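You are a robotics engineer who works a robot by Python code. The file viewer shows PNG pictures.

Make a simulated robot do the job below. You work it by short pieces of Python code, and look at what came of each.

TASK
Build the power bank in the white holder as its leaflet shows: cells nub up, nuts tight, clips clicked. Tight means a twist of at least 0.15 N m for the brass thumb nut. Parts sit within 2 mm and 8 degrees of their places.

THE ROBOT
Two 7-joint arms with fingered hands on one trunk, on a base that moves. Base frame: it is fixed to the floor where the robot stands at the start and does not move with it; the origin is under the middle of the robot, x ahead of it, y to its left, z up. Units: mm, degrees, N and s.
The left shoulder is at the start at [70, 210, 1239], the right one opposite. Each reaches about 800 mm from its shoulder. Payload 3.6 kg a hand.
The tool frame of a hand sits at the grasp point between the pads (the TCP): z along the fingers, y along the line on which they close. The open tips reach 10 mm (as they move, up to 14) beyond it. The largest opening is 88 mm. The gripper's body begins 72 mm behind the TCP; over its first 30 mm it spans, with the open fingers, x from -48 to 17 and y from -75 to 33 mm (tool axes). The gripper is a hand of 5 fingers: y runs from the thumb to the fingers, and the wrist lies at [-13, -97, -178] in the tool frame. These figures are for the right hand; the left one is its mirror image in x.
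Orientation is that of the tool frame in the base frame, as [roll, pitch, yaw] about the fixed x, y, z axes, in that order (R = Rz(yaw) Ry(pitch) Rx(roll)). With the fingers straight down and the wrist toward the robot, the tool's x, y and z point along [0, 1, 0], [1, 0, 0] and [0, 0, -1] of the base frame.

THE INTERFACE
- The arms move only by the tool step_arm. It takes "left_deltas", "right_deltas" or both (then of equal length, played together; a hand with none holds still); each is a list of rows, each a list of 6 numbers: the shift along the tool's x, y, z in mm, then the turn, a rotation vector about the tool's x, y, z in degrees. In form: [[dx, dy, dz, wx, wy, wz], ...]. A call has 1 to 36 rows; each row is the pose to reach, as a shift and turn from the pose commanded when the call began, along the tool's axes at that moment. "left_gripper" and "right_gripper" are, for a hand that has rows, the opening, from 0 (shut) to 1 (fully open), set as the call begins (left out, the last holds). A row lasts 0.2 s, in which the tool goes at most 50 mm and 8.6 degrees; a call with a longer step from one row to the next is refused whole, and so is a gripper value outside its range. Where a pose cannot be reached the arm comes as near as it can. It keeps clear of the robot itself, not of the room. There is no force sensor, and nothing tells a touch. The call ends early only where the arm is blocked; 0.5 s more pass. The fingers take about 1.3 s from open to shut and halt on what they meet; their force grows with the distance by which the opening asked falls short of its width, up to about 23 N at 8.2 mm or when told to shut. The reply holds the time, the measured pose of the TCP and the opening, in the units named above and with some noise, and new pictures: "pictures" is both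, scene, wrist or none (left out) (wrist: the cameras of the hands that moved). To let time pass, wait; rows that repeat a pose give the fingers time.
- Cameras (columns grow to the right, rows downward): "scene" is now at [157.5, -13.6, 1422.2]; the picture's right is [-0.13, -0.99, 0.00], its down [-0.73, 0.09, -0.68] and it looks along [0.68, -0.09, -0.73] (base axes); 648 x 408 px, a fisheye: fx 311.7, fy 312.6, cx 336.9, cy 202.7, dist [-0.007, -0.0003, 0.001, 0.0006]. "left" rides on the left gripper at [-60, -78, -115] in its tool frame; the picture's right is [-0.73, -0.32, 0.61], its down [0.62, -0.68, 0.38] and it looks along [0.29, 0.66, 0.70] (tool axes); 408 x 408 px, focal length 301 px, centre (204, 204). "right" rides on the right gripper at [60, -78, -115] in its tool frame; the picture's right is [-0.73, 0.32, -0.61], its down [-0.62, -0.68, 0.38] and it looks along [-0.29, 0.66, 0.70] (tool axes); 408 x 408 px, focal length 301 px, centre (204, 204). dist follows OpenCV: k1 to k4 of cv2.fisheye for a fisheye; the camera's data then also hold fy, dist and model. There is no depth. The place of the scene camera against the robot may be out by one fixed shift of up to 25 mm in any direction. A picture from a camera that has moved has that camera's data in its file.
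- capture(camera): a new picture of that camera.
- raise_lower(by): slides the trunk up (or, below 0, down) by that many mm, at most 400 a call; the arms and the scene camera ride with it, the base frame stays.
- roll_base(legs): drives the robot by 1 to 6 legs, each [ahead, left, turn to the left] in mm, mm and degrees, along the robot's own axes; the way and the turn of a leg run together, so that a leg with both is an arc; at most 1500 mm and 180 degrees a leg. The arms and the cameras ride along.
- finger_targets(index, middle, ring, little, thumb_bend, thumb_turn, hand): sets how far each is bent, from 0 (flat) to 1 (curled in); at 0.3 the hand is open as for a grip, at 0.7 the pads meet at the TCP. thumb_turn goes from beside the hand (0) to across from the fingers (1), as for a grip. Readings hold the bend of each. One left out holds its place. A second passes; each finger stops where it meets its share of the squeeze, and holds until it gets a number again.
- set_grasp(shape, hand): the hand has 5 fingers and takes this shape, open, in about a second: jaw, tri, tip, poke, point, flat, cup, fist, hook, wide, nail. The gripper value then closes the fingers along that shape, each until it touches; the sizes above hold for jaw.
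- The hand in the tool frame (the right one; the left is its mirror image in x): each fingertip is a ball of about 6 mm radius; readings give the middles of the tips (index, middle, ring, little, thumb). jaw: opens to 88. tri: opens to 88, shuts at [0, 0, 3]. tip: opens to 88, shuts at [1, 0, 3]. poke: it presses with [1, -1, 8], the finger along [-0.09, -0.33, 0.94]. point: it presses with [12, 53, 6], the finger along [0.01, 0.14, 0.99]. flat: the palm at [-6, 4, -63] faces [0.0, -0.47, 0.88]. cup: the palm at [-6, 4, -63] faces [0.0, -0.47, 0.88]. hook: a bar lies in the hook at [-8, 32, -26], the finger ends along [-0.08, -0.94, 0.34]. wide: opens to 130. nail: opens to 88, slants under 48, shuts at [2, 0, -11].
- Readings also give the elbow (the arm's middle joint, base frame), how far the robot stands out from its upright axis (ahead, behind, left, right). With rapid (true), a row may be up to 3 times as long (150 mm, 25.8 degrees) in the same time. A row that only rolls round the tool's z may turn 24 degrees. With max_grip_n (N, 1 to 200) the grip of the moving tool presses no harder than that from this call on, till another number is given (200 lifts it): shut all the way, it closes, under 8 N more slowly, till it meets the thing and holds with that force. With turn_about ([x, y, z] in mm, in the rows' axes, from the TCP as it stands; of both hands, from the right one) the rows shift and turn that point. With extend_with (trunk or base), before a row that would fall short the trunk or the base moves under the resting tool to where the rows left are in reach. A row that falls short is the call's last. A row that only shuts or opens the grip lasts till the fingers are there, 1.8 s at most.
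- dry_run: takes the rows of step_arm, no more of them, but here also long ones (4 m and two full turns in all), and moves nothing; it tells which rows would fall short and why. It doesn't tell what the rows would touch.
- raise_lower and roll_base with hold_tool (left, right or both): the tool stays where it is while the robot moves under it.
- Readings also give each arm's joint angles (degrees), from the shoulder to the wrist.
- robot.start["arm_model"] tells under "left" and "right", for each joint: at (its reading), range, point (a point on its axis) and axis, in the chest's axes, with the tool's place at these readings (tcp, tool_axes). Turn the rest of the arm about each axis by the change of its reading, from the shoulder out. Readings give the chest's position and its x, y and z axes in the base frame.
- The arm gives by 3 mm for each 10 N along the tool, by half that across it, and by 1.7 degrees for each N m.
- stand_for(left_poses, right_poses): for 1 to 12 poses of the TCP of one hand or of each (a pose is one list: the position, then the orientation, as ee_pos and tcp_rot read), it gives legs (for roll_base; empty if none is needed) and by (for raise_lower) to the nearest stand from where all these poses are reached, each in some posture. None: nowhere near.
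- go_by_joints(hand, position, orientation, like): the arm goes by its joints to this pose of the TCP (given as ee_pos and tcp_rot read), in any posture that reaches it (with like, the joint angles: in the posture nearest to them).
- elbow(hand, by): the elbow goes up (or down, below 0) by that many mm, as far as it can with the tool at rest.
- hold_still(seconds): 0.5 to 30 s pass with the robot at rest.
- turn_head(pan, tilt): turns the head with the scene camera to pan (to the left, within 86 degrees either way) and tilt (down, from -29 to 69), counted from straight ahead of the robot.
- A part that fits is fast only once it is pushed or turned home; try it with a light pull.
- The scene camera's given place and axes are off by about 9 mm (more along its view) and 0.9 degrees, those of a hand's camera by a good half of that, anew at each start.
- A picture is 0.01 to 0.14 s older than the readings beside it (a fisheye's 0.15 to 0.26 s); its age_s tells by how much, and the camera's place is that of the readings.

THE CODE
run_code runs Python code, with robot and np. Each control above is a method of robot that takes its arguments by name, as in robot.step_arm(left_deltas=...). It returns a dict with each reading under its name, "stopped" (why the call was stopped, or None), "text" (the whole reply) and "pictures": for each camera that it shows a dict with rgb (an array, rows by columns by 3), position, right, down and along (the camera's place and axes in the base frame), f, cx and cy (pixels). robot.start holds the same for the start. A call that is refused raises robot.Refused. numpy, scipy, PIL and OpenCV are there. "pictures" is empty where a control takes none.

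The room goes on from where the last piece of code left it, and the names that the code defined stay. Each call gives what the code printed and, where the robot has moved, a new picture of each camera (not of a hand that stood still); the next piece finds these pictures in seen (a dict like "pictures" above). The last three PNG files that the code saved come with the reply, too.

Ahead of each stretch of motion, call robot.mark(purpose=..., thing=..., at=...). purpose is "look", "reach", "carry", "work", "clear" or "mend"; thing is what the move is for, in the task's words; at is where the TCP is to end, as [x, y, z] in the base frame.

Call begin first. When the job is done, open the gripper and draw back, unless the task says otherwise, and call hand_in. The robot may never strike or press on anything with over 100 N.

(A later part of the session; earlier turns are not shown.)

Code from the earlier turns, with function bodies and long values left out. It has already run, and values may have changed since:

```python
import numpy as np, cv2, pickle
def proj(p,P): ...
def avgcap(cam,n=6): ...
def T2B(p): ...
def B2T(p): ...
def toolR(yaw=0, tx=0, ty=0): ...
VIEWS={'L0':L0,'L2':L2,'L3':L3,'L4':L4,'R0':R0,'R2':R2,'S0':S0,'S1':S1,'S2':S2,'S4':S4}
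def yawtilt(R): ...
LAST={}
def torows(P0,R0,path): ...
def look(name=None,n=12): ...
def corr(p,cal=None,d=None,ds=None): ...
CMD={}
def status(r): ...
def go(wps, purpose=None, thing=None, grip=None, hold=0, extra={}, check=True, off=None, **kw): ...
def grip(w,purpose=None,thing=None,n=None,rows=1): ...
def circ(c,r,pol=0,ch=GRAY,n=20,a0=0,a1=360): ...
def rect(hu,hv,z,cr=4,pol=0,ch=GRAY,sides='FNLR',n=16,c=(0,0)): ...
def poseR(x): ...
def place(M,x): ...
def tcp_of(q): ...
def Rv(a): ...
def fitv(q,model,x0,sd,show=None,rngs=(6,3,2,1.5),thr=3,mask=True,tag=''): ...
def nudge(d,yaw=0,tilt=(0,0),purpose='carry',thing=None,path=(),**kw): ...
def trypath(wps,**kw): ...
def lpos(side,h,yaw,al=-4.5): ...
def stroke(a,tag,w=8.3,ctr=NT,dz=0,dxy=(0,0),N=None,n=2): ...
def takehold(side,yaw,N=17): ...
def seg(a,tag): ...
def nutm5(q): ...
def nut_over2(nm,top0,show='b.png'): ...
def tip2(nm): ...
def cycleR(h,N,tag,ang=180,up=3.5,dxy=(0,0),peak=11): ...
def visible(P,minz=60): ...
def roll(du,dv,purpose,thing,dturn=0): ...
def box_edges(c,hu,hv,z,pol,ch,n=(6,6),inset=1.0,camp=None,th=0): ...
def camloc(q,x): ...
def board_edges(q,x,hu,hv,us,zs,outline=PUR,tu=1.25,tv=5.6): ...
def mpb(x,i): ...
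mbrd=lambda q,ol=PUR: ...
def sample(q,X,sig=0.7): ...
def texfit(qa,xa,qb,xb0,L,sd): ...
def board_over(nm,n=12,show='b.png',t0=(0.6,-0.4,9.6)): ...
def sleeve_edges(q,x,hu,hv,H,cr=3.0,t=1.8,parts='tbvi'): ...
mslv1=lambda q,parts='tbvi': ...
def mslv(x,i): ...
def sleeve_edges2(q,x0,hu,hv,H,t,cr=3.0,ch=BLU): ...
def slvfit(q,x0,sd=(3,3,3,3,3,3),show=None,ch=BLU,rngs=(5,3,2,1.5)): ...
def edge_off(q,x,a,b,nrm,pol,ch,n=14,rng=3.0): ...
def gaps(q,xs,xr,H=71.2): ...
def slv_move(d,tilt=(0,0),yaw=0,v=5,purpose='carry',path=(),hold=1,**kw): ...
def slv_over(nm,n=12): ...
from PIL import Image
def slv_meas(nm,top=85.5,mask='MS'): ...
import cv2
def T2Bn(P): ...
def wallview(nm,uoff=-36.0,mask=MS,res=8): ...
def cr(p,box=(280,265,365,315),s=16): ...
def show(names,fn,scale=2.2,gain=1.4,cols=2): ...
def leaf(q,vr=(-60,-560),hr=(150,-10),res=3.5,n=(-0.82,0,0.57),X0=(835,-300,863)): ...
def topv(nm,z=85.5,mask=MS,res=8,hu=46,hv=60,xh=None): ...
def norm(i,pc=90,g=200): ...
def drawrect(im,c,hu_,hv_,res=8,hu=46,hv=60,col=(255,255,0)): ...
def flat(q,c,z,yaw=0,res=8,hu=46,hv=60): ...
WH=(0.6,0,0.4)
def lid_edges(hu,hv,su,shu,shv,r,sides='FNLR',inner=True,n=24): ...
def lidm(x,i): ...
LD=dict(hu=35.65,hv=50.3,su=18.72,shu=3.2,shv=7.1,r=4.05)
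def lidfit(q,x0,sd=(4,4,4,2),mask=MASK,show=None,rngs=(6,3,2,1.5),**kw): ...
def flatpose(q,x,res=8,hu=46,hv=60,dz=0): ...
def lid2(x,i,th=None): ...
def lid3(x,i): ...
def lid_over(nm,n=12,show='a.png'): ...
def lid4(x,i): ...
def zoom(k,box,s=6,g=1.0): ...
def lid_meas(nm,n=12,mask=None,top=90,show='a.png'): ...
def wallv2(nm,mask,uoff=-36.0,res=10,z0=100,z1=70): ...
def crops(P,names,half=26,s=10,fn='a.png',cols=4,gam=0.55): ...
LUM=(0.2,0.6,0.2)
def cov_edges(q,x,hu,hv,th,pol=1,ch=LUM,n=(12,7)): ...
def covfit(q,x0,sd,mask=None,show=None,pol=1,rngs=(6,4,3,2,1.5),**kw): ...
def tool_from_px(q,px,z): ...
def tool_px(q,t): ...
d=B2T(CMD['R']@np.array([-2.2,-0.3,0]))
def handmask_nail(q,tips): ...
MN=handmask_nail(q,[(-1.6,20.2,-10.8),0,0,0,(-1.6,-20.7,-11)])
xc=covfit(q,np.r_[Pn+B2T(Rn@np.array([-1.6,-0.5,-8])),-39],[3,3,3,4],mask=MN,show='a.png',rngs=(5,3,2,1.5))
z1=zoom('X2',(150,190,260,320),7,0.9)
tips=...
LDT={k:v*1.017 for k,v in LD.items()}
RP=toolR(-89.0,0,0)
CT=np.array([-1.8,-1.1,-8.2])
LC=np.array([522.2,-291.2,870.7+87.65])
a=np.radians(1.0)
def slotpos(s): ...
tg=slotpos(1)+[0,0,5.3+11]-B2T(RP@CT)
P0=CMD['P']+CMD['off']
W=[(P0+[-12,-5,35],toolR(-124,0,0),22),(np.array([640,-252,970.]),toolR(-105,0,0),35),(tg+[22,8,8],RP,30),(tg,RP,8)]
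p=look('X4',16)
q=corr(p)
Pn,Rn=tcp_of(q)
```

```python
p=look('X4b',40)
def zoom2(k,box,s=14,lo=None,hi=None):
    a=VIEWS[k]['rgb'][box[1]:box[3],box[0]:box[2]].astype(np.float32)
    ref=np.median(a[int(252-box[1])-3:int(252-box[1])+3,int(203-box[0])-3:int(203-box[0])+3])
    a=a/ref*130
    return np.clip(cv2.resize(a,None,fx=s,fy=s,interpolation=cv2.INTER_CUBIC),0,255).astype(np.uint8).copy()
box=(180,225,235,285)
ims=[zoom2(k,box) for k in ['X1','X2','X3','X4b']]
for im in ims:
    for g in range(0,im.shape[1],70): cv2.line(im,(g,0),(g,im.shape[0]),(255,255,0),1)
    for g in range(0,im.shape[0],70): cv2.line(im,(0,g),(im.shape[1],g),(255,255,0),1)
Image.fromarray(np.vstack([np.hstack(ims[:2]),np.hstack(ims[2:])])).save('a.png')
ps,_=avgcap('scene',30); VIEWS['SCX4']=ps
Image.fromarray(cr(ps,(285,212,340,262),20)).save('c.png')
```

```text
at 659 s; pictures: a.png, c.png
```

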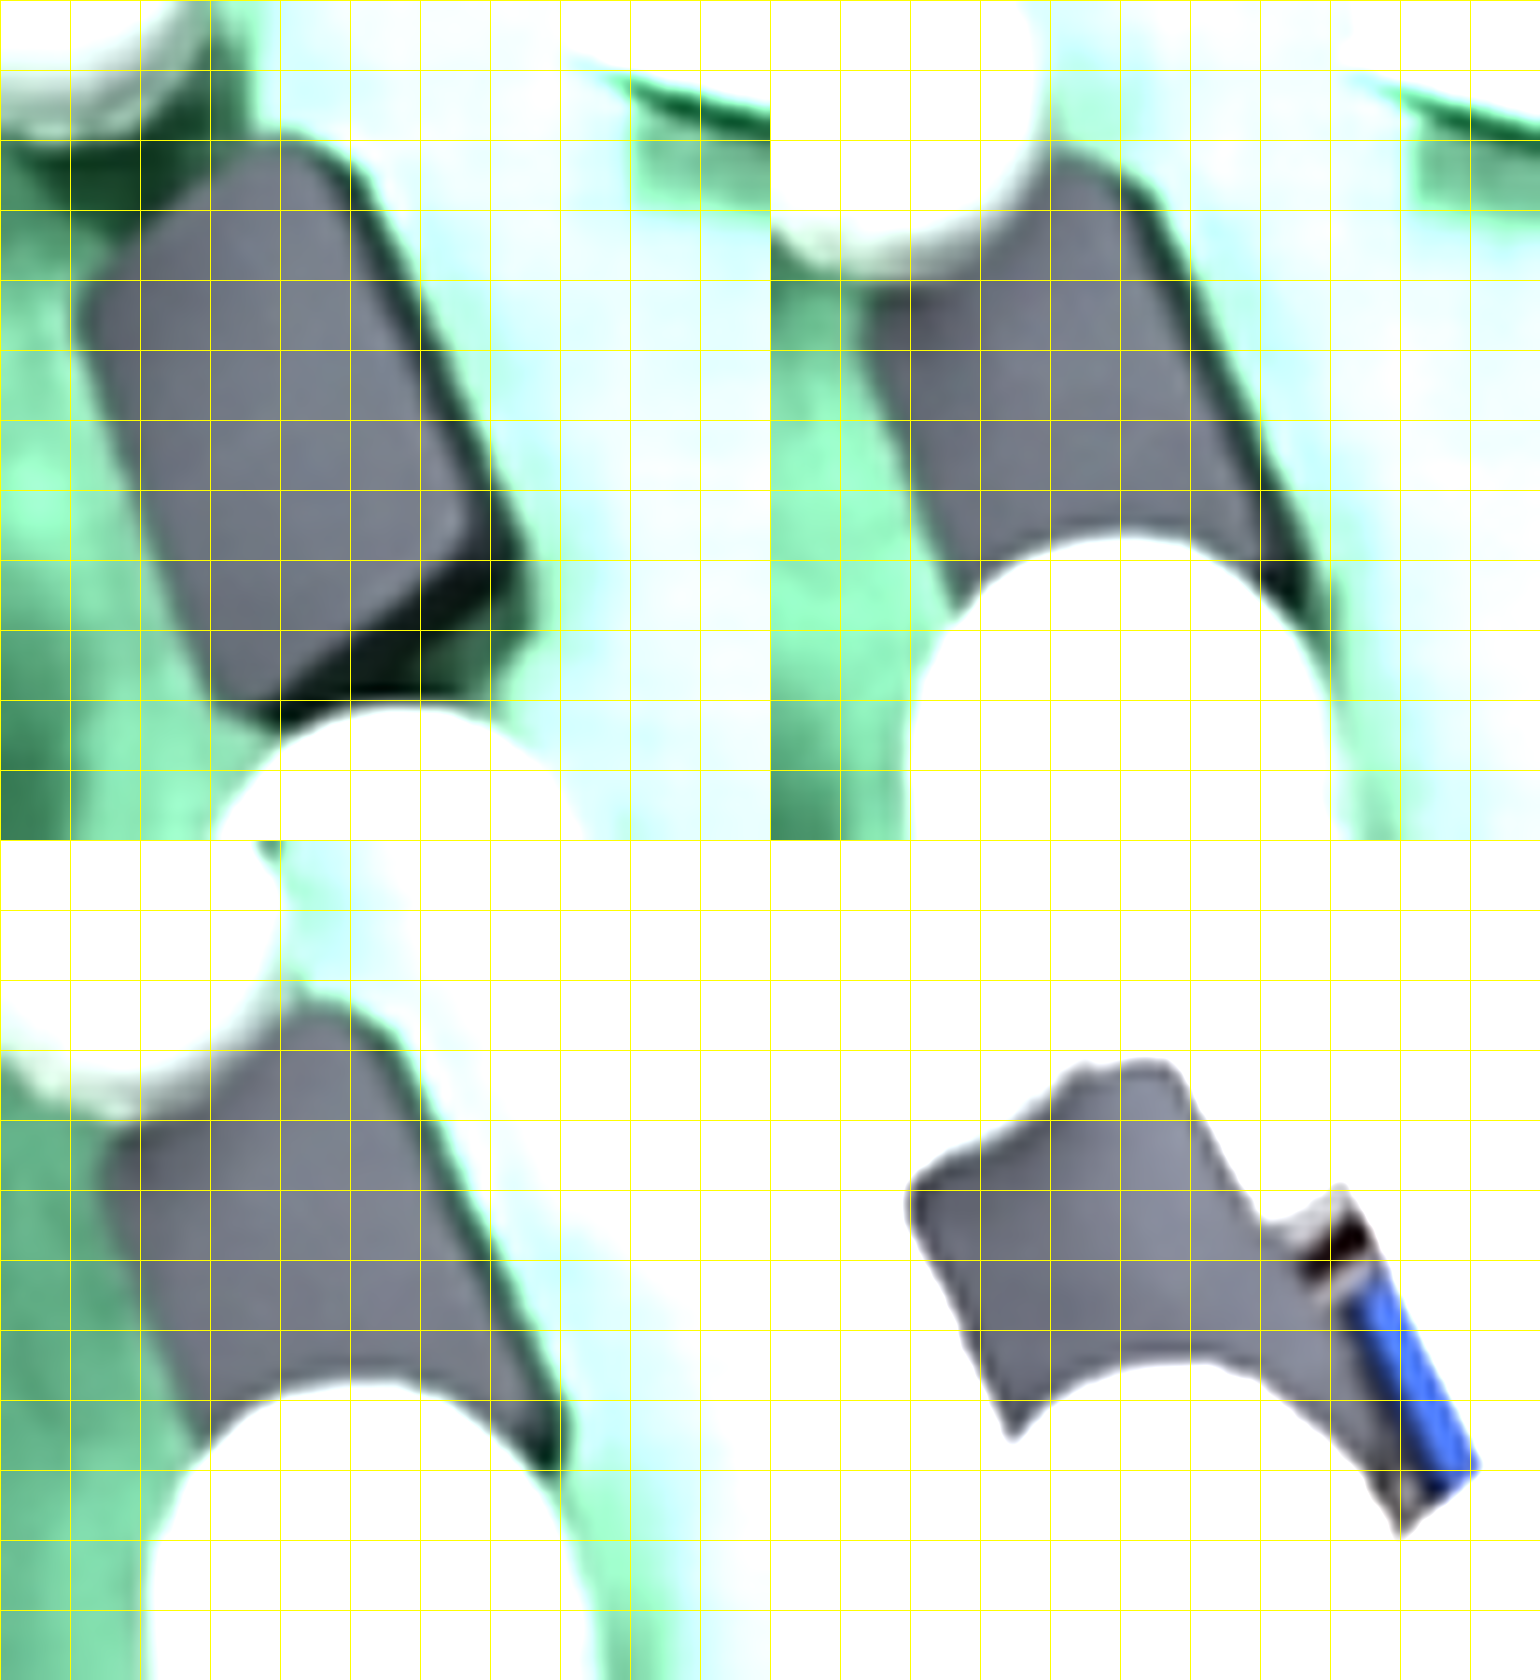

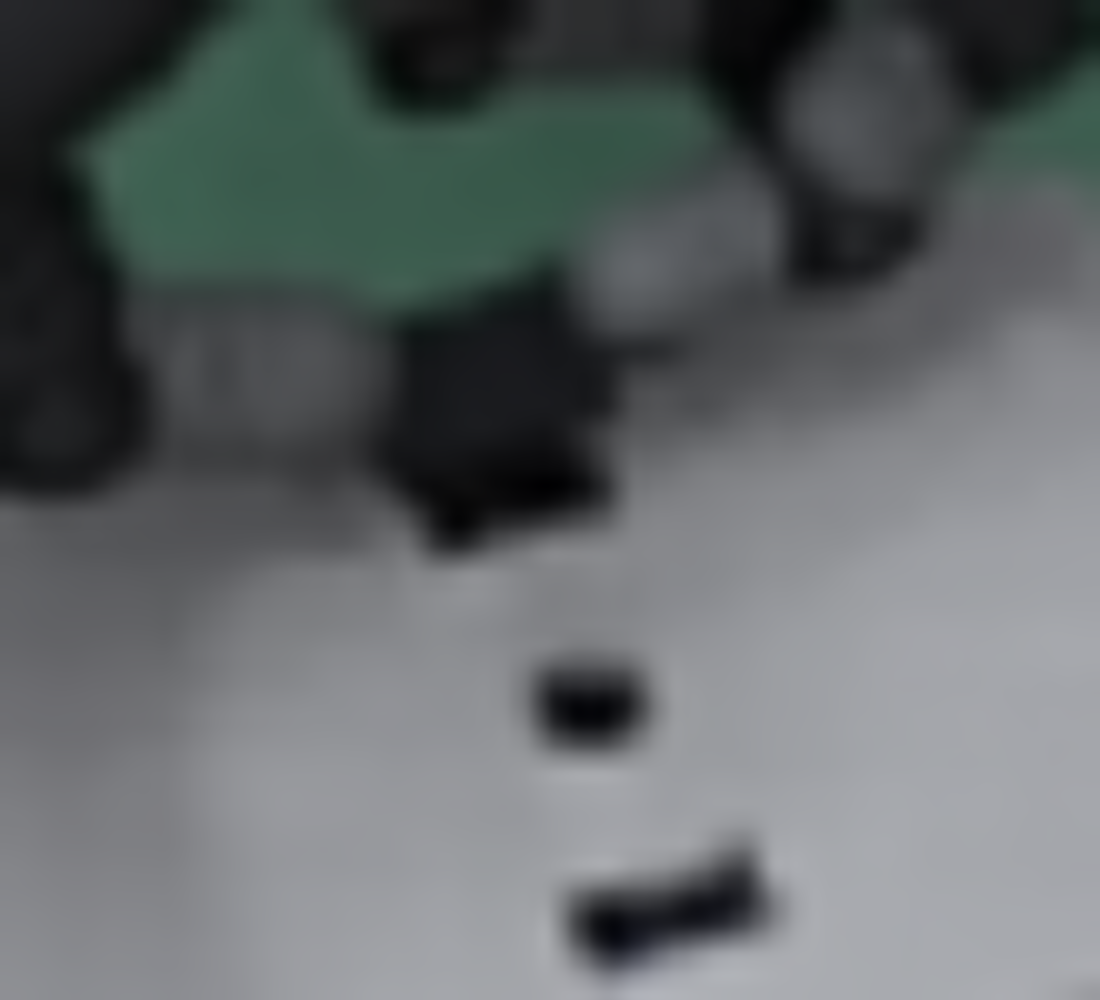

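```python
from scipy.spatial.transform import Rotation as Rot
from scipy.optimize import least_squares
from scipy.spatial import ConvexHull
def rrect(hx,hy,r,n=5):
    o=[]
    for sx,sy,a0 in [(1,1,0),(-1,1,90),(-1,-1,180),(1,-1,270)]:
        for a in np.radians(np.linspace(a0,a0+90,n)): o.append((sx*(hx-r)+r*np.cos(a),sy*(hy-r)+r*np.sin(a)))
    return np.array(o)
def cover_pts(hx=5.95,hy=9.42,th=2.8,r=1.2):
    a=rrect(hx,hy,r); b=rrect(3,6.8,0.3,2)
    return [np.vstack([np.c_[a,0*a[:,0]],np.c_[a,0*a[:,0]+th]]),np.vstack([np.c_[b,0*b[:,0]+th],np.c_[b,0*b[:,0]+5.3]])]
def camtool(q):
    Pn,Rn=tcp_of(q); return Rn.T@(np.array(q['position'])-T2B(Pn)),np.array([Rn.T@np.array(q[k]) for k in('right','down','along')])
def tproj(q,T,ct=None):
    o,A=ct or camtool(q); c=(np.atleast_2d(T)-o)@A.T; return np.c_[q['cx']+q['f']*c[:,0]/c[:,2],q['cy']+q['f']*c[:,1]/c[:,2]]
def sdist(px,G):
    h=ConvexHull(px); return (G@h.equations[:,:2].T+h.equations[:,2]).max(1)
def partR(x): return Rot.from_euler('yxz',x[3:6],degrees=True).as_matrix()
def sil_pts(q,x,parts,ct): return [tproj(q,P@partR(x).T+x[:3],ct) for P in parts]
def sil_edges(k,pts,x0,sd,parts,show=None,box=(180,225,235,285)):
    # pts: sub-pixel outline points found in the picture
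    q=corr(VIEWS[k]); ct=camtool(q); x0=np.array(x0,float); sd=np.array(sd,float)
    def f(x): return np.r_[np.min([sdist(p,pts) for p in sil_pts(q,x,parts,ct)],0)/0.25,(x-x0)/sd]
    s=least_squares(f,x0,loss='soft_l1',x_scale=sd); J=s.jac; cov=np.linalg.inv(J.T@J)
    print(k,'tool pose',s.x.round(2).tolist(),'sd',np.sqrt(np.diag(cov)).round(2).tolist(),'rms px %.2f'%(np.sqrt(np.mean(s.fun[:len(pts)]**2))*0.25),'n',len(pts))
    return s.x
def outline(k,x0,parts,valid,ch=LUM,rng=3.5,step=1.0,pol=1,thr=4):
    q=corr(VIEWS[k]); ct=camtool(q); px=sil_pts(q,np.array(x0,float),parts,ct)[0]; h=px[ConvexHull(px).vertices]
    I=(q['rgb'].astype(np.float32)@np.array(ch,np.float32)); h=np.vstack([h,h[:1]]); L=np.r_[0,np.cumsum(np.linalg.norm(np.diff(h,axis=0),axis=1))]
    out=[]; t=np.arange(-rng,rng+0.01,0.1)
    for s in np.arange(0,L[-1],step):
        g=lambda s:np.array([np.interp(s%L[-1],L,h[:,0]),np.interp(s%L[-1],L,h[:,1])])
        c=g(s); d=g(s+1)-g(s-1); n=np.array([d[1],-d[0]]); n/=np.linalg.norm(n)
        if np.dot(n,c-h.mean(0))<0: n=-n
        P=c+t[:,None]*n; v=cv2.remap(I,P[:,0].astype(np.float32)[None],P[:,1].astype(np.float32)[None],cv2.INTER_CUBIC)[0]
        gr=pol*np.convolve(np.gradient(v,0.1),np.ones(7)/7,'same'); i=np.argmax(gr[4:-4])+4
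        e=P[i]
        if gr[i]>thr and valid(e) and 4<i<len(t)-5: out.append(e)
    return np.array(out)
def draw_sil(k,x,parts,pts,box=(180,225,235,285),s=14,g=0.9):
    q=corr(VIEWS[k]); im=zoom(k,box,s,g).copy(); ct=camtool(q); tr=lambda p:np.round((p-[box[0],box[1]]+0.5)*s-0.5).astype(np.int32)
    for P,col in zip(parts,[(255,0,0),(0,0,255)]):
        px=tproj(q,P@partR(x).T+x[:3],ct); n=len(P)//2
        cv2.polylines(im,[tr(px[:n])],True,col,1); cv2.polylines(im,[tr(px[ConvexHull(px).vertices])],True,col,1)
    for p in tr(pts): cv2.circle(im,tuple(int(a) for a in p),2,(0,255,0),-1)
    return im
CP=cover_pts()
def vfun(idx,thb,extra=None):
    def v(e):
        if np.hypot(e[0]-idx[0],e[1]-idx[1])<idx[2] or np.hypot(e[0]-thb[0],e[1]-thb[1])<thb[2] or (e[1]>thb[1] and abs(e[0]-thb[0])<thb[2]): return False
        return True if extra is None else extra(e)
    return v
res={}; ims=[]
for k,x0,val in [('X1',[-1.8,-1,-8.4,0,0,0],vfun((183,222,15),(209,290,16),lambda e:e[1]<268 or e[0]<198)),('X2',[-1.8,-1,-8.2,0,0,0],vfun((189,233,13.5),(206,277,16))),('X3',[-2,-1.5,-7.8,0,0,0],vfun((189,233,13),(206,278,16))),('X4b',[-2.6,-1.8,-7.5,20,0,0],vfun((191,235,13),(209,277,16),lambda e:e[0]<214))]:
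    x=np.array(x0,float)
    for it in range(2):
        pts=outline(k,x,CP,val,rng=3.5 if it==0 else 2)
        x=sil_edges(k,pts,x0,[0.8,1,0.8,25,5,4],CP)
    res[k]=x; ims.append(draw_sil(k,x,CP,pts))
Image.fromarray(np.vstack([np.hstack(ims[:2]),np.hstack(ims[2:])])).save('a.png')
```

```text
X1 tool pose [-0.82, 0.75, -6.46, 4.96, 1.0, -0.47] sd [0.21, 0.32, 0.44, 1.15, 0.71, 0.42] rms px 0.24 n 82
X1 tool pose [-0.84, 0.5, -6.58, 3.82, 0.01, 0.09] sd [0.25, 0.4, 0.53, 1.29, 0.62, 0.37] rms px 0.24 n 82
X2 tool pose [-1.4, -0.89, -6.98, 3.32, 2.27, -1.18] sd [0.31, 0.54, 0.7, 2.0, 1.1, 0.57] rms px 0.19 n 60
X2 tool pose [-1.21, -0.48, -6.48, 5.42, 3.17, -1.36] sd [0.27, 0.48, 0.62, 1.89, 0.97, 0.52] rms px 0.17 n 60
X3 tool pose [-2.09, -2.06, -7.21, 5.41, -2.28, 0.24] sd [0.21, 0.38, 0.48, 1.45, 1.03, 0.53] rms px 0.17 n 63
X3 tool pose [-1.98, -1.79, -6.94, 6.43, -1.87, 0.42] sd [0.21, 0.37, 0.47, 1.64, 1.08, 0.54] rms px 0.18 n 65
X4b tool pose [-3.14, -2.39, -6.16, 27.2, 0.22, -4.32] sd [0.53, 0.81, 0.97, 6.36, 4.45, 2.49] rms px 0.72 n 35
X4b tool pose [-3.08, -3.09, -5.77, 20.85, 1.56, -6.03] sd [0.53, 0.82, 0.96, 2.06, 4.9, 2.51] rms px 0.42 n 36
at 659 s; pictures: a.png
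```

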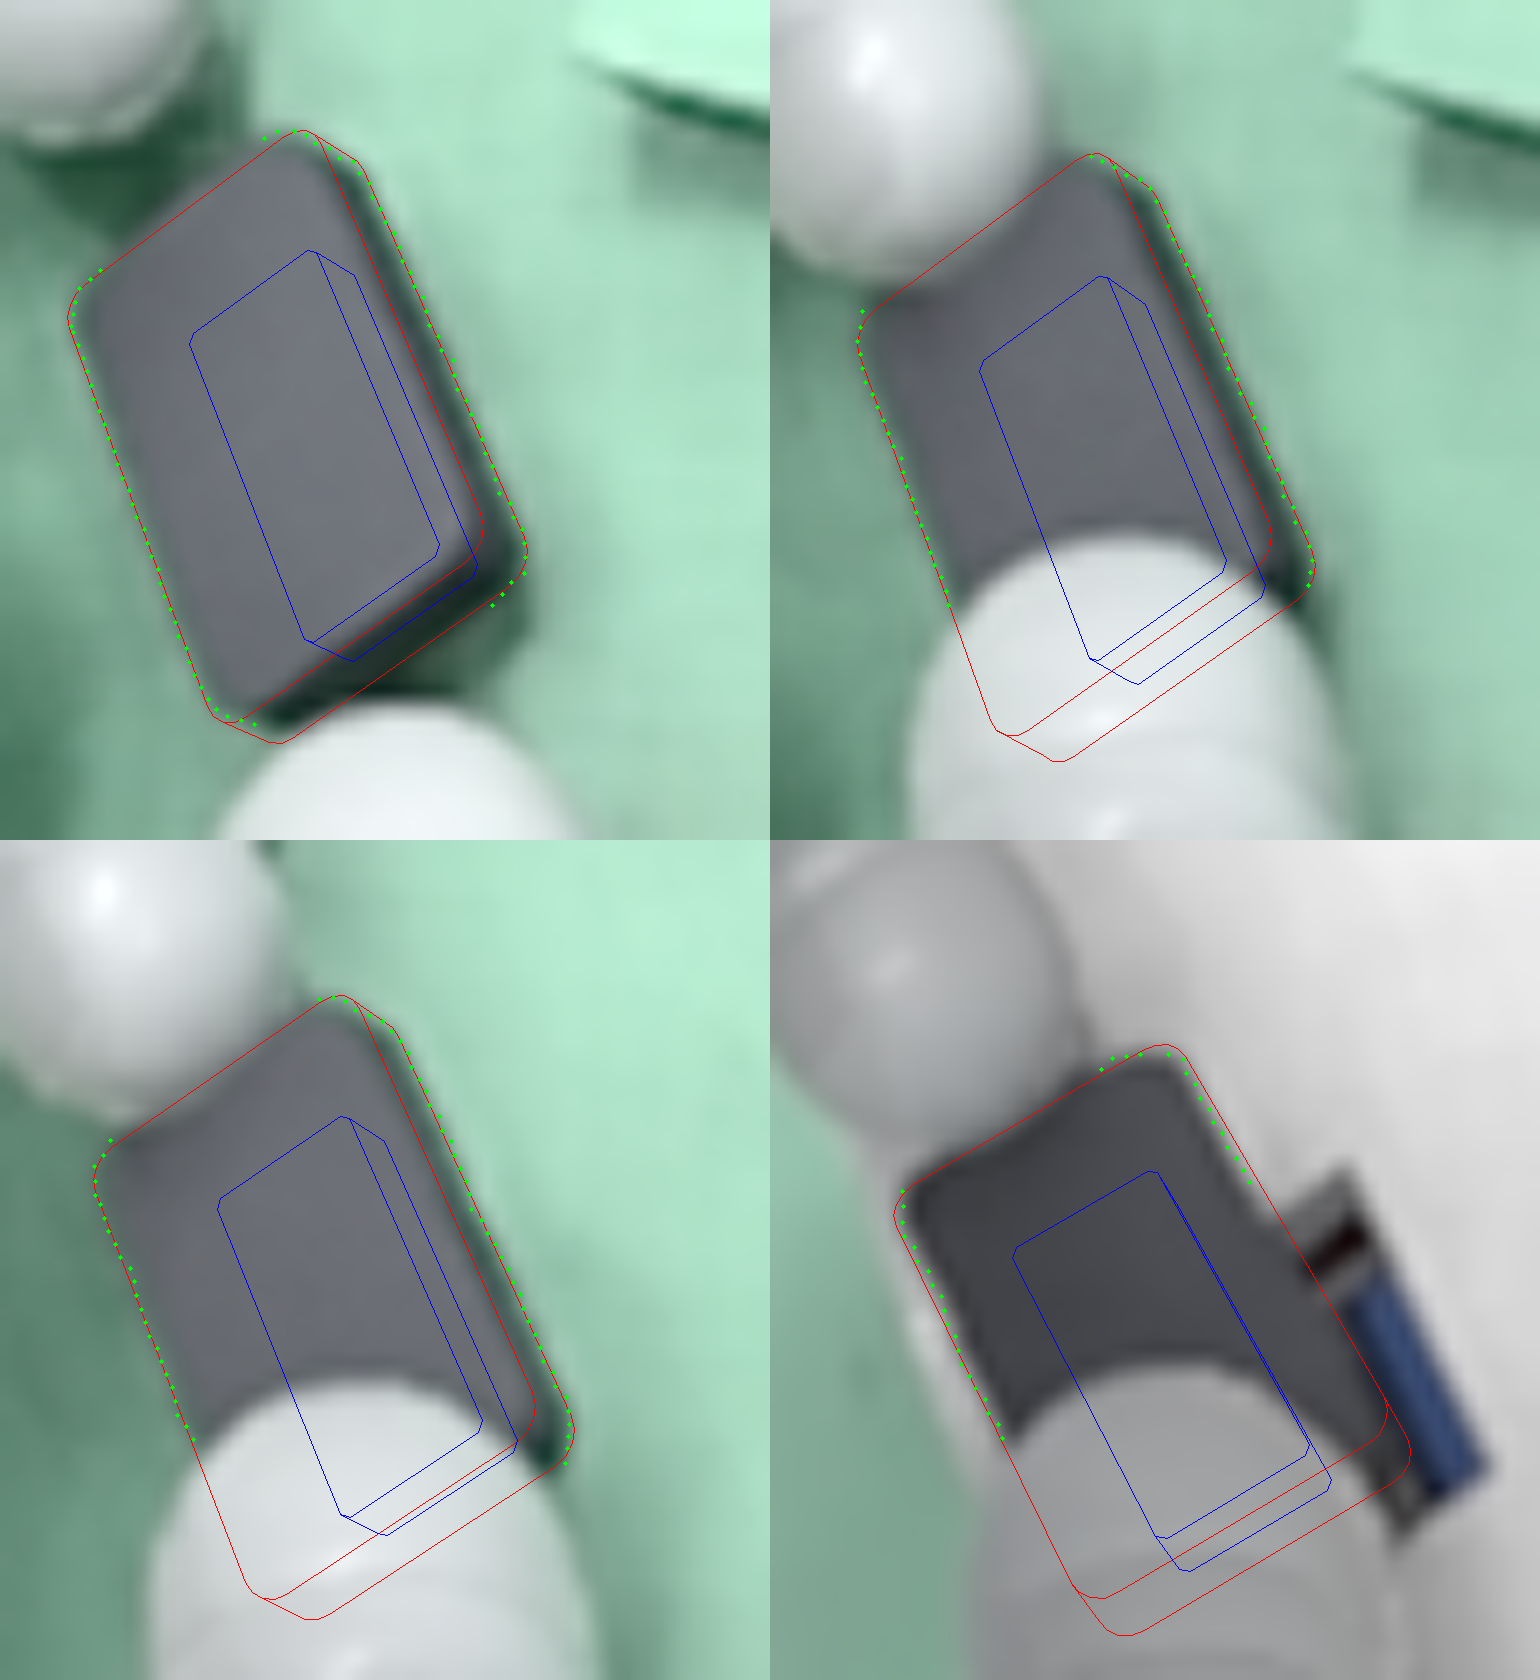

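```python
q=corr(VIEWS['X4b']); Pn,Rn=tcp_of(q)
MNG=np.zeros((408,408),np.uint8)
cv2.fillPoly(MNG,[np.array([(0,160),(95,132),(130,140),(165,168),(196,210),(206,236),(214,240),(226,268),(229,290),(239,305),(238,326),(210,345),(150,360),(75,305),(0,395)],np.int32)],1); MNG=MNG.astype(bool)
def lid5(q,x0,inner=(1,-1,0)):
    hu,hv=LDT['hu'],LDT['hv']; c=camloc(q,x0[:4]); o=[]
    o.append(rect(hu,hv,0,5,-1,(1,0,0),'FR',24))
    o.append(rect(hu,hv,-2.8 if c[1]>hv else 0,5,-1,(1,0,0),'L',24))
    o.append(rect(hu,hv,-2.8 if c[0]<-hu else 0,5,-1,(1,-1,0),'N',24))
    for s in inner:
        o.append(box_edges((s*LDT['su'],0),LDT['shu'],LDT['shv'],0,1,WH,(6,3),1.3) if s else circ((0,0,0),LDT['r'],1,WH,14))
    return np.vstack(o)
def lidtool(q,inner=(1,-1,0),mask=MNG,show=None,sd=(3,3,3,2,0.3,0.3)):
    Pn,Rn=tcp_of(q); x0=np.r_[LC,1.0,0,0]; M=lid5(q,x0,inner)
    x=fitv(q,lambda x,i:place(M,x),x0,list(sd),mask=mask,tag='lid',rngs=(8,4,2,1.5),show=show)
    return x
xl=lidtool(q,inner=(-1,0),show='b.png')
def slot_of(xl,s): return xl[:3]+poseR(xl)@np.array([s*LDT['su'],0,0])
S=slot_of(xl,1); print('far slot',S.round(2),'in tool',(Rn.T@T2B(S-Pn)).round(2))
box=(170,212,240,300); s=12
im=zoom('X4b',box,s,0.95).copy(); ct=camtool(q)
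for t in [(-2.6,11.4,-10.7),(-3.1,-15.2,-10.9)]:
    px=tproj(q,t)[0]; dist=(np.array(t)-ct[0])@ct[1][2]; c=(px-box[:2]+0.5)*s-0.5
    cv2.circle(im,(int(c[0]),int(c[1])),int(6*q['f']/dist*s),(255,0,0),1); cv2.circle(im,(int(c[0]),int(c[1])),2,(255,0,0),-1)
Image.fromarray(im).save('a.png')
```

```text
lid pose [522.5, -291.58, 958.35, 0.94, -0.12, 0.27] n 89/90 mad 0.05 sd [0.04, 0.04, 0.1] | rel TCP [-22.44, 0.75, -8.55] hand yaw [-89.06, -0.0, -0.22]
far slot [ 541.54 -291.27  958.26] in tool [-3.38 -1.15  8.64]
at 659 s; pictures: b.png, a.png
```

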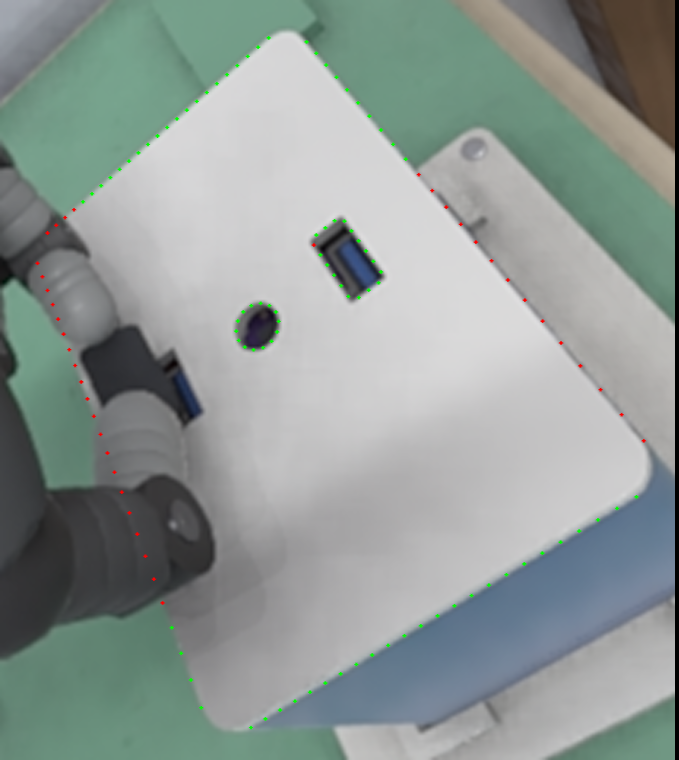

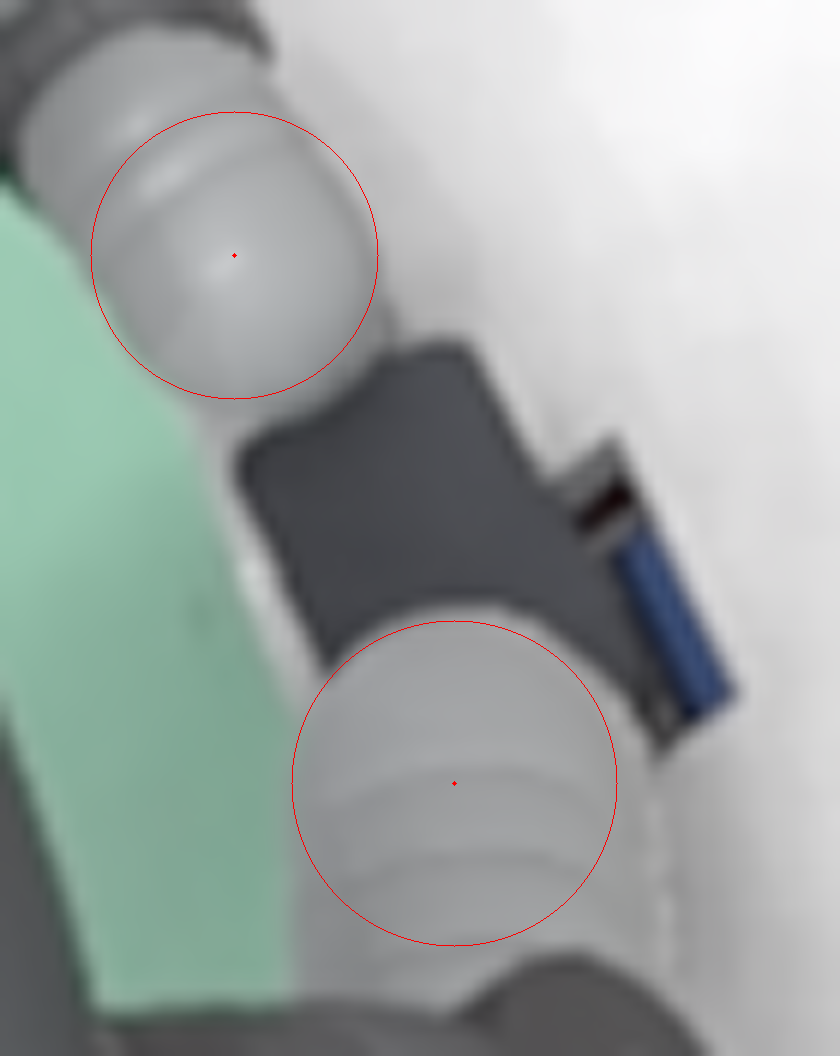

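```python
CPs=cover_pts(5.87,9.3,2.8,1.2)
val=vfun((191,235,14),(209,277,16),lambda e:e[0]<214)
x0=[-2.5,-2.2,-4.9,12,0,-4]
x=np.array(x0,float)
for it in range(2):
    pts=outline('X4b',x,CPs,val,rng=3 if it==0 else 2)
    x=sil_edges('X4b',pts,x0,[0.6,0.7,1.2,12,4,4],CPs)
Image.fromarray(draw_sil('X4b',x,CPs,pts)).save('a.png')
def aim(xc,target,Rwant,q,h):
    # pose of the hand that puts the part's top centre h over target, level and square
    Pn,Rn=tcp_of(q); Rt=Rwant@partR(xc).T
    Pt=target+[0,0,h]-B2T(Rt@xc[:3]); dR=Rt@Rn.T
    return Pt-Pn,dR
xc=np.array([x[0],x[1],x[2],12,0,-5.3])
RW=toolR(xl[3]-90,0,0)
d,dR=aim(xc,S,RW,q,5.3+1.3); print(d.round(2),yawtilt(dR@CMD['R']).round(2))
```

```text
X4b tool pose [-1.8, -1.53, -3.53, 21.87, -0.11, -3.97] sd [0.3, 0.48, 0.56, 1.32, 3.38, 1.75] rms px 0.21 n 39
X4b tool pose [-1.94, -1.71, -3.85, 22.02, 0.25, -3.87] sd [0.31, 0.48, 0.57, 1.86, 3.33, 1.73] rms px 0.22 n 37
[-2.44 -0.8  -6.18] [-94.23 -11.95  -0.87]
at 659 s; pictures: a.png
```

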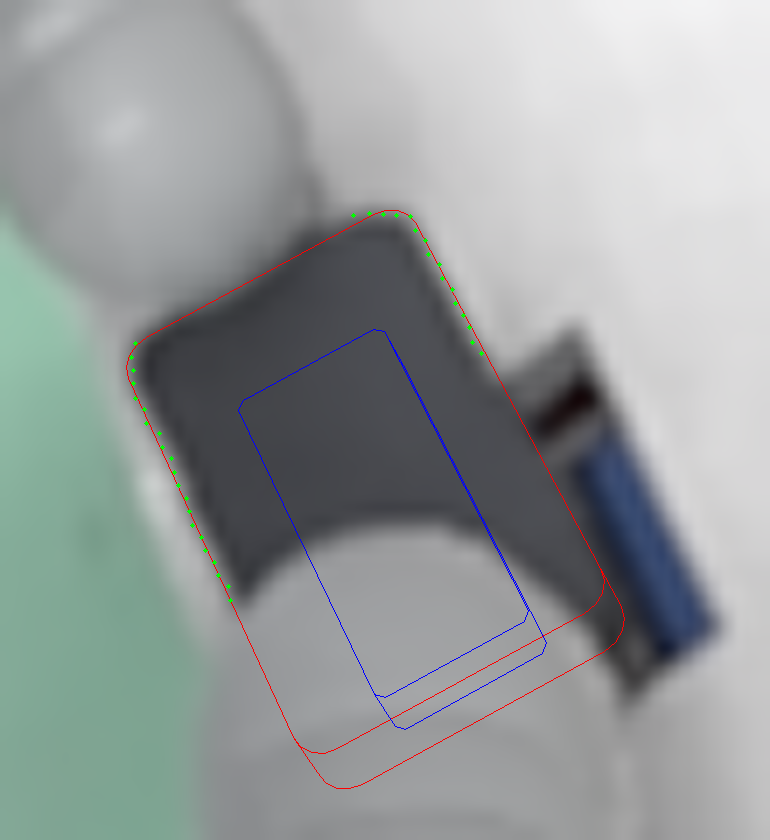

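```python
xc=np.array([-2.15,-1.95,-4.2,18,0,-4.3])
d,dR=aim(xc,S,RW,q,5.3+1.5); Rt=dR@CMD['R']; print(d.round(2),yawtilt(Rt).round(2))
P0=CMD['P']+CMD['off']
W=[(P0+d+[0,0,3],Rt,3),(P0+d,Rt,2)]
print(trypath(W,w=5))
go(W,'carry','black port cover',hold=1,w=5)
p=look('X5',24); q=corr(p); Pn,Rn=tcp_of(q); print(LAST['r']['left_fingertips'])
xl=lidtool(q,inner=(-1,0)); S=slot_of(xl,1); print('far slot',S.round(2),'in tool',(Rn.T@T2B(S-Pn)).round(2))
Image.fromarray(np.hstack([zoom('X4b',(170,212,240,300),12,0.95),zoom('X5',(170,212,240,300),12,0.95)])).save('a.png')
```

```text
[-2.77 -1.03 -6.45] [ 90. 180.  -0.]
(7, 'every row is in reach\nleft fingertips at the last pose, as now bent (base frame): [[610.0, -119.0, 984.0], [627.0, -100.0, 1017.0], [641.0, -93.0, 1018.0], [651.0, -90.0, 1020.0], [603.0, -93.0, 984.0]]')
t=661.2 TCP [234.9, 279.2, -1092.4] yaw/tilt [90.39, -179.8, 0.41]  err [-305.9, 573.0, -2054.4] rot [-0.41, 0.2, 0.38] open 12.0 q [108, 44, -111, 110, 128, -44, -17] 
[[-2.7, 11.4, -10.2], [6.9, -1.8, -48.6], [21.4, -4.2, -53.8], [30.9, -4.7, -59.5], [-1.4, -14.8, -11.3]]
lid pose [522.2, -291.2, 958.35, 1.0, 0.0, 0.0] n 0/0 mad nan sd [3.0, 3.0, 3.0] | rel TCP [287.34, -570.39, 2050.75] hand yaw [90.39, -179.8, 0.41]
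far slot [ 541.24 -290.87  958.35] in tool [ 295.21 -586.68 2047.69]
at 661 s; pictures: scene, left, a.png
```

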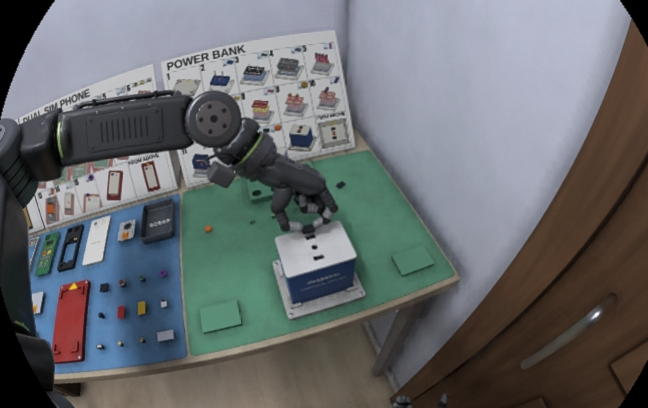

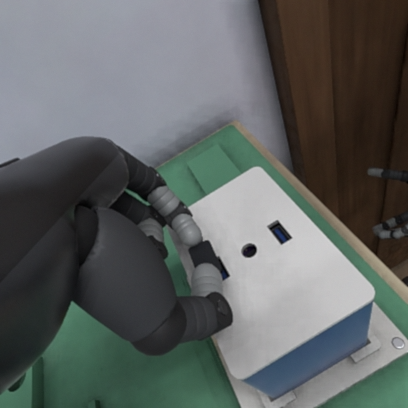

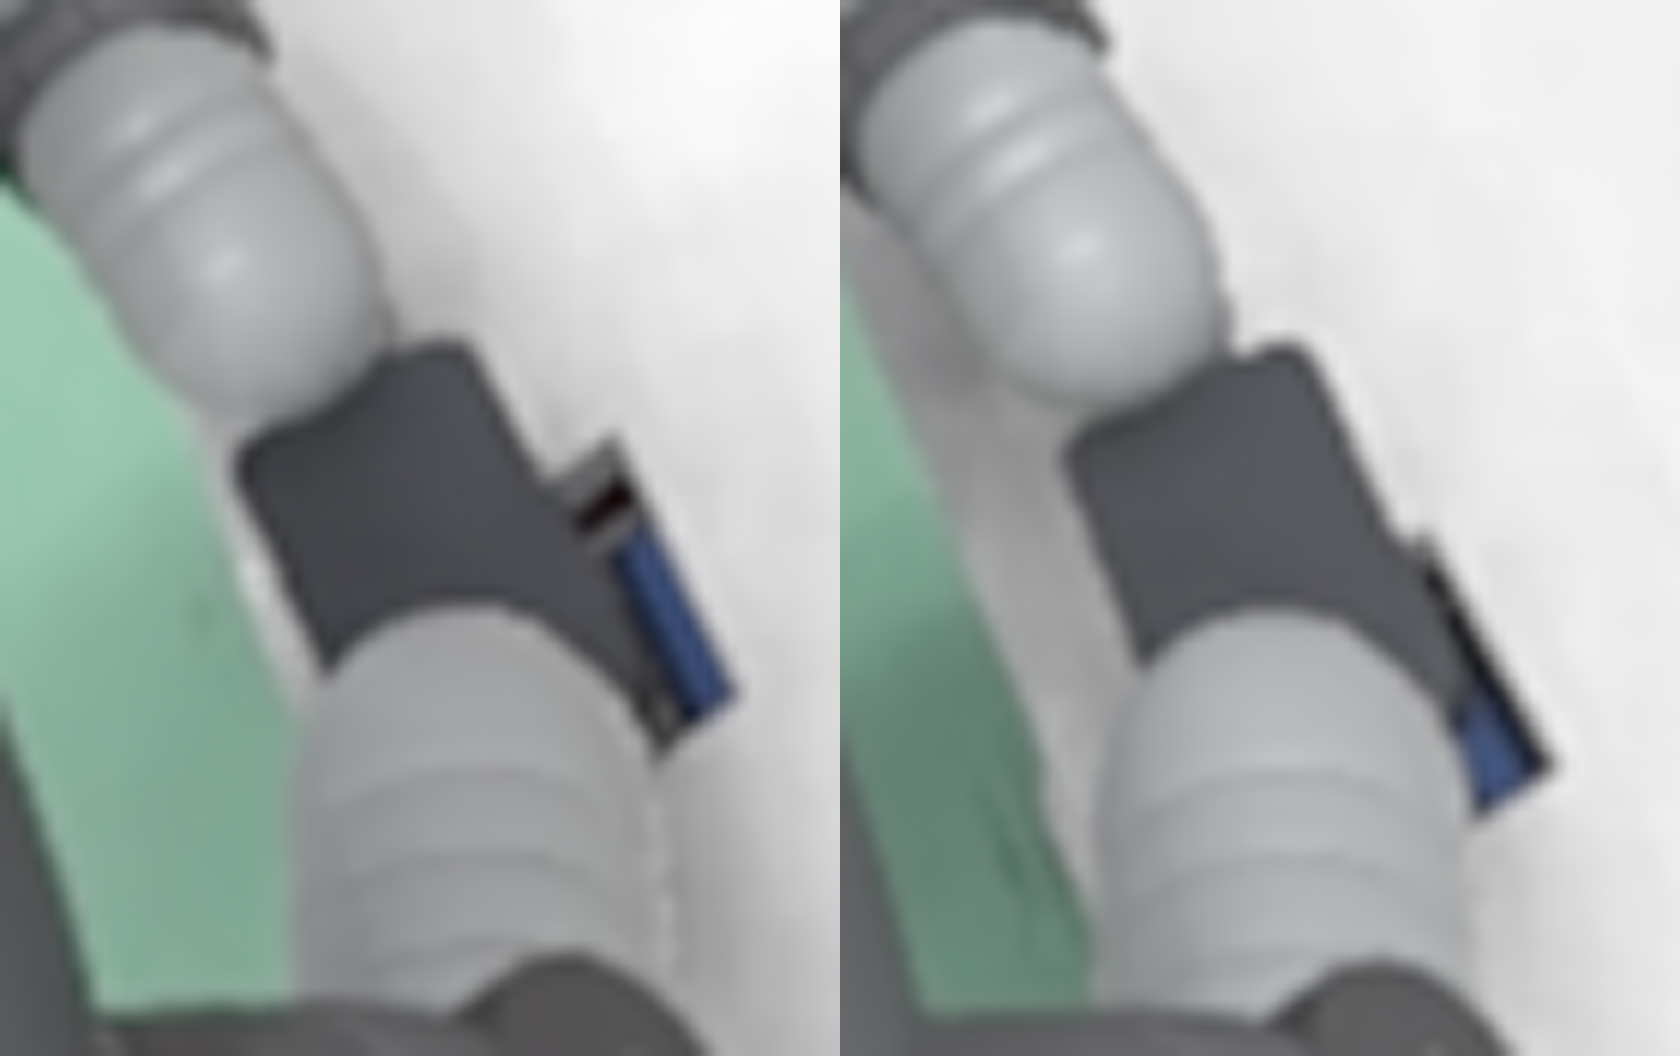

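```python
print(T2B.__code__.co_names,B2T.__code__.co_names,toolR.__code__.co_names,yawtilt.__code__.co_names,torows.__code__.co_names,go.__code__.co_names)
Rbad=Rt.copy()
a_=np.radians(18); Rt=np.array([[np.cos(a_),-np.sin(a_),0],[np.sin(a_),np.cos(a_),0],[0,0,1]])
print(T2B(np.array([500.,-200,10])),T2Bn([500.,-200,10]),B2T(T2Bn([500.,-200,10])))
dreal=Rt.T@Rbad@d
print('planned',d.round(2),'real',dreal.round(2))
CMD['P']=CMD['P']-d+dreal
status(LAST['r']); print(CMD['P'],yawtilt(CMD['R']))
p=look('X5',24); q=corr(p); Pn,Rn=tcp_of(q)
xl=lidtool(q,inner=(-1,0),show='b.png'); S=slot_of(xl,1); print('far slot',S.round(2),'in tool',(Rn.T@T2B(S-Pn)).round(2))
val=vfun((191,235,14),(209,277,16),lambda e:e[0]<214)
x0=[-2.3,-2.0,-4.5,18,0,-4]; x=np.array(x0,float)
for it in range(2):
    pts=outline('X5',x,CPs,val,rng=3 if it==0 else 2)
    x=sil_edges('X5',pts,x0,[0.6,0.7,1.2,12,4,4],CPs)
Image.fromarray(draw_sil('X5',x,CPs,pts)).save('a.png')
```

```text
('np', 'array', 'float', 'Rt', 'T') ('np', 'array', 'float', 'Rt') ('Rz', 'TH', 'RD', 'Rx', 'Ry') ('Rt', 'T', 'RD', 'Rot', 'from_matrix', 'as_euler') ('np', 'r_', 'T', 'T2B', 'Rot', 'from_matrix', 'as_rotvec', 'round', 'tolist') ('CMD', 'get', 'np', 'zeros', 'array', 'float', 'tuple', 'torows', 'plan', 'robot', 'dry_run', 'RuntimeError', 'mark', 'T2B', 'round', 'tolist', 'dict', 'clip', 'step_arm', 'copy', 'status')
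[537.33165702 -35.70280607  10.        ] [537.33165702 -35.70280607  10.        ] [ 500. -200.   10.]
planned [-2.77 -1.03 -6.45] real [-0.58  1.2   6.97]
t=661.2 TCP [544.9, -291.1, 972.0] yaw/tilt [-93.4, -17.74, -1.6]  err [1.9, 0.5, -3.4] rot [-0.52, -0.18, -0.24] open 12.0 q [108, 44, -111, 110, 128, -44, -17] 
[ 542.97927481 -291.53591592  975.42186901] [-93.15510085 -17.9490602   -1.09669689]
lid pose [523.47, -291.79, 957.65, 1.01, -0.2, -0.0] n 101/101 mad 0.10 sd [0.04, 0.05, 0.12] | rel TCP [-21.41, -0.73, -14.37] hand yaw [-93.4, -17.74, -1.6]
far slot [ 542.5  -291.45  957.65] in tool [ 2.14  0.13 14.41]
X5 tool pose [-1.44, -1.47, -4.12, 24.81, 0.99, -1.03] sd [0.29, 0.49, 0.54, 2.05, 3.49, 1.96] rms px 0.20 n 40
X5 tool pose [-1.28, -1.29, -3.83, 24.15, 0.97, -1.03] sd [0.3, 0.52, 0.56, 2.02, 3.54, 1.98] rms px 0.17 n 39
at 661 s; pictures: b.png, a.png
```

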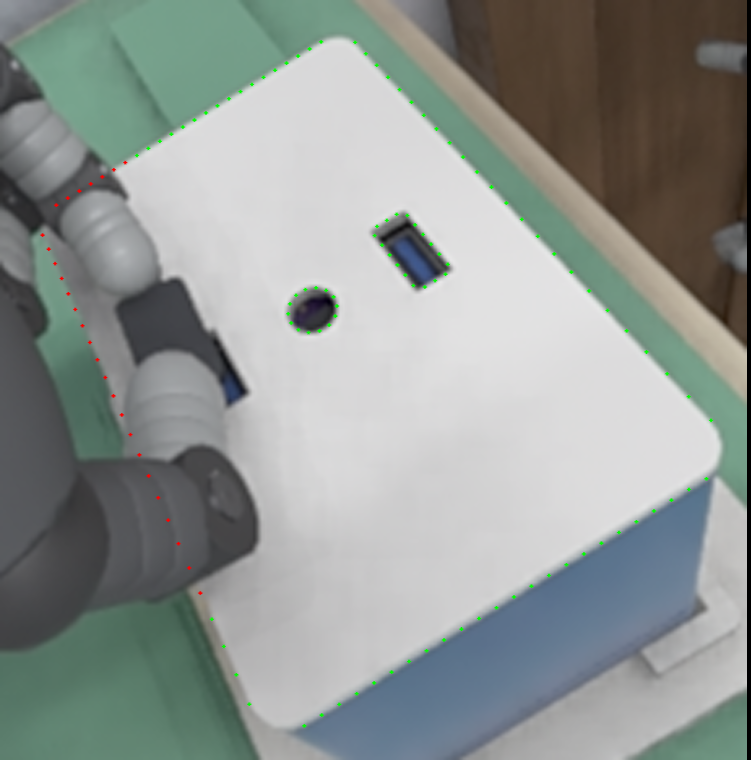

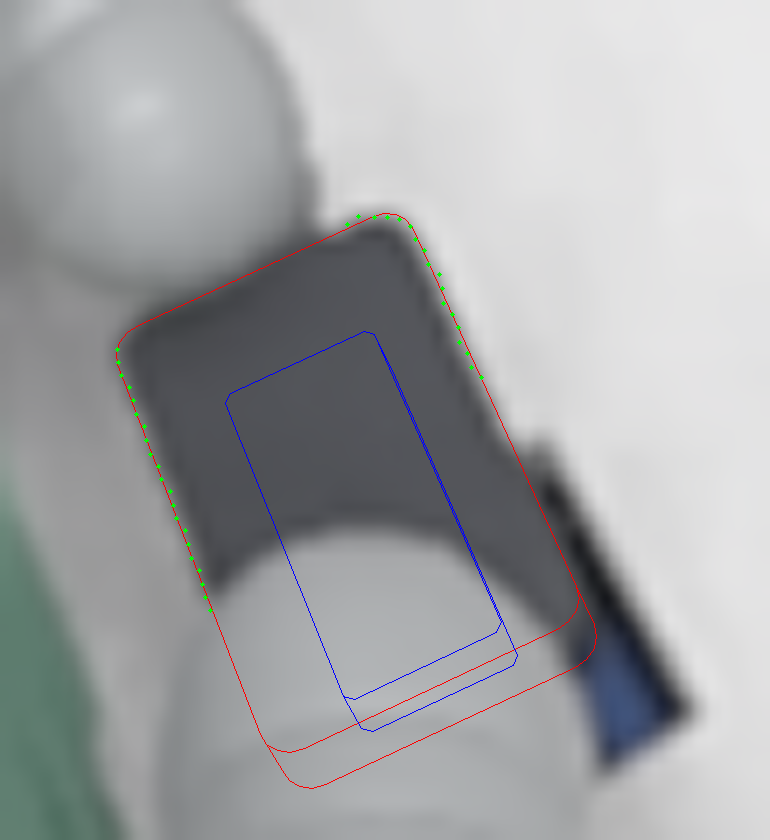

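```python
xc=np.array([-1.6,-1.7,-4.4,24,0,-1.2]); RW=toolR(xl[3]-90,0,0)
d,dR=aim(xc,S,RW,q,5.3+1.5); Rg=dR@CMD['R']; print(d.round(2),yawtilt(Rg).round(2))
P0=CMD['P']+CMD['off']
W=[(P0+d+[0,0,4],Rg,4),(P0+d,Rg,2.5)]
t=trypath(W,w=5); print(t)
assert 'every row' in t[1] and -14<d[2]<-9
go(W,'carry','black port cover',hold=1,w=5)
def cov_over(nm,s,n=24,x0=None,sd=(0.6,0.7,1.2,12,4,4),val=None,inner=(-1,0),prev=None):
    p=look(nm,n) if n else VIEWS[nm]; q=corr(p); Pn,Rn=tcp_of(q); print(p['tips'][[0,4]].tolist())
    xl=lidtool(q,inner=inner); S=slot_of(xl,s); x=np.array(x0,float)
    for it in range(2):
        pts=outline(nm,x,CPs,val,rng=3 if it==0 else 2); x=sil_edges(nm,pts,x0,sd,CPs)
    RWl=toolR(xl[3]-90,0,0); top=Pn+B2T(Rn@x[:3]); Rc=Rn@partR(x); bot=top+B2T(Rc@np.array([0,0,5.3]))
    print('slot in tool',(Rn.T@T2B(S-Pn)).round(2),'| top - slot',(top-S).round(2),'plug bottom - slot',(bot-S).round(2),'cover yaw/tilt',yawtilt(Rc).round(1))
    im=draw_sil(nm,x,CPs,pts)
    sl=np.array([[a*LDT['shu']+s*LDT['su'],b*LDT['shv'],0] for a,b in[(1,1),(1,-1),(-1,-1),(-1,1)]])@poseR(xl).T+xl[:3]
    px=np.asarray(proj(q,T2Bn(sl))); cv2.polylines(im,[np.round((px-[180,225]+0.5)*14-0.5).astype(np.int32)],True,(255,255,0),1)
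    Image.fromarray(np.hstack([im,zoom(nm,(180,225,235,285),14,0.9)])).save('a.png')
    return x,xl,S,q
x,xl,S,q=cov_over('X6',1,x0=xc,val=val)
```

```text
[ -2.71  -2.13 -12.23] [-89.9  -24.2    0.04]
(5, 'every row is in reach\nleft fingertips at the last pose, as now bent (base frame): [[610.0, -121.0, 971.0], [629.0, -101.0, 1002.0], [643.0, -93.0, 1002.0], [653.0, -90.0, 1002.0], [603.0, -96.0, 972.0]]')
t=662.6 TCP [541.8, -293.7, 960.0] yaw/tilt [-90.23, -24.04, -0.23]  err [1.5, 0.0, -3.2] rot [-0.28, -0.16, -0.33] open 12.0 q [106, 43, -112, 108, 132, -43, -16] 
[[-2.7, 11.4, -10.2], [-1.4, -14.8, -11.3]]
lid pose [523.05, -292.52, 957.39, 1.0, -0.23, -0.0] n 100/100 mad 0.05 sd [0.04, 0.04, 0.12] | rel TCP [-18.75, 1.13, -2.56] hand yaw [-90.23, -24.04, -0.23]
X6 tool pose [-1.54, -1.4, -4.29, 29.78, 0.81, -0.63] sd [0.28, 0.53, 0.62, 1.88, 3.17, 1.78] rms px 0.18 n 39
X6 tool pose [-1.59, -1.56, -4.41, 25.37, 1.52, -1.1] sd [0.26, 0.43, 0.48, 1.93, 3.28, 1.85] rms px 0.20 n 38
slot in tool [ 1.3  -1.48  2.22] | top - slot [0.06 0.11 7.22] plug bottom - slot [0.19 0.26 1.93] cover yaw/tilt [-89.8   1.3   1.6]
at 663 s; pictures: scene, left, a.png
```

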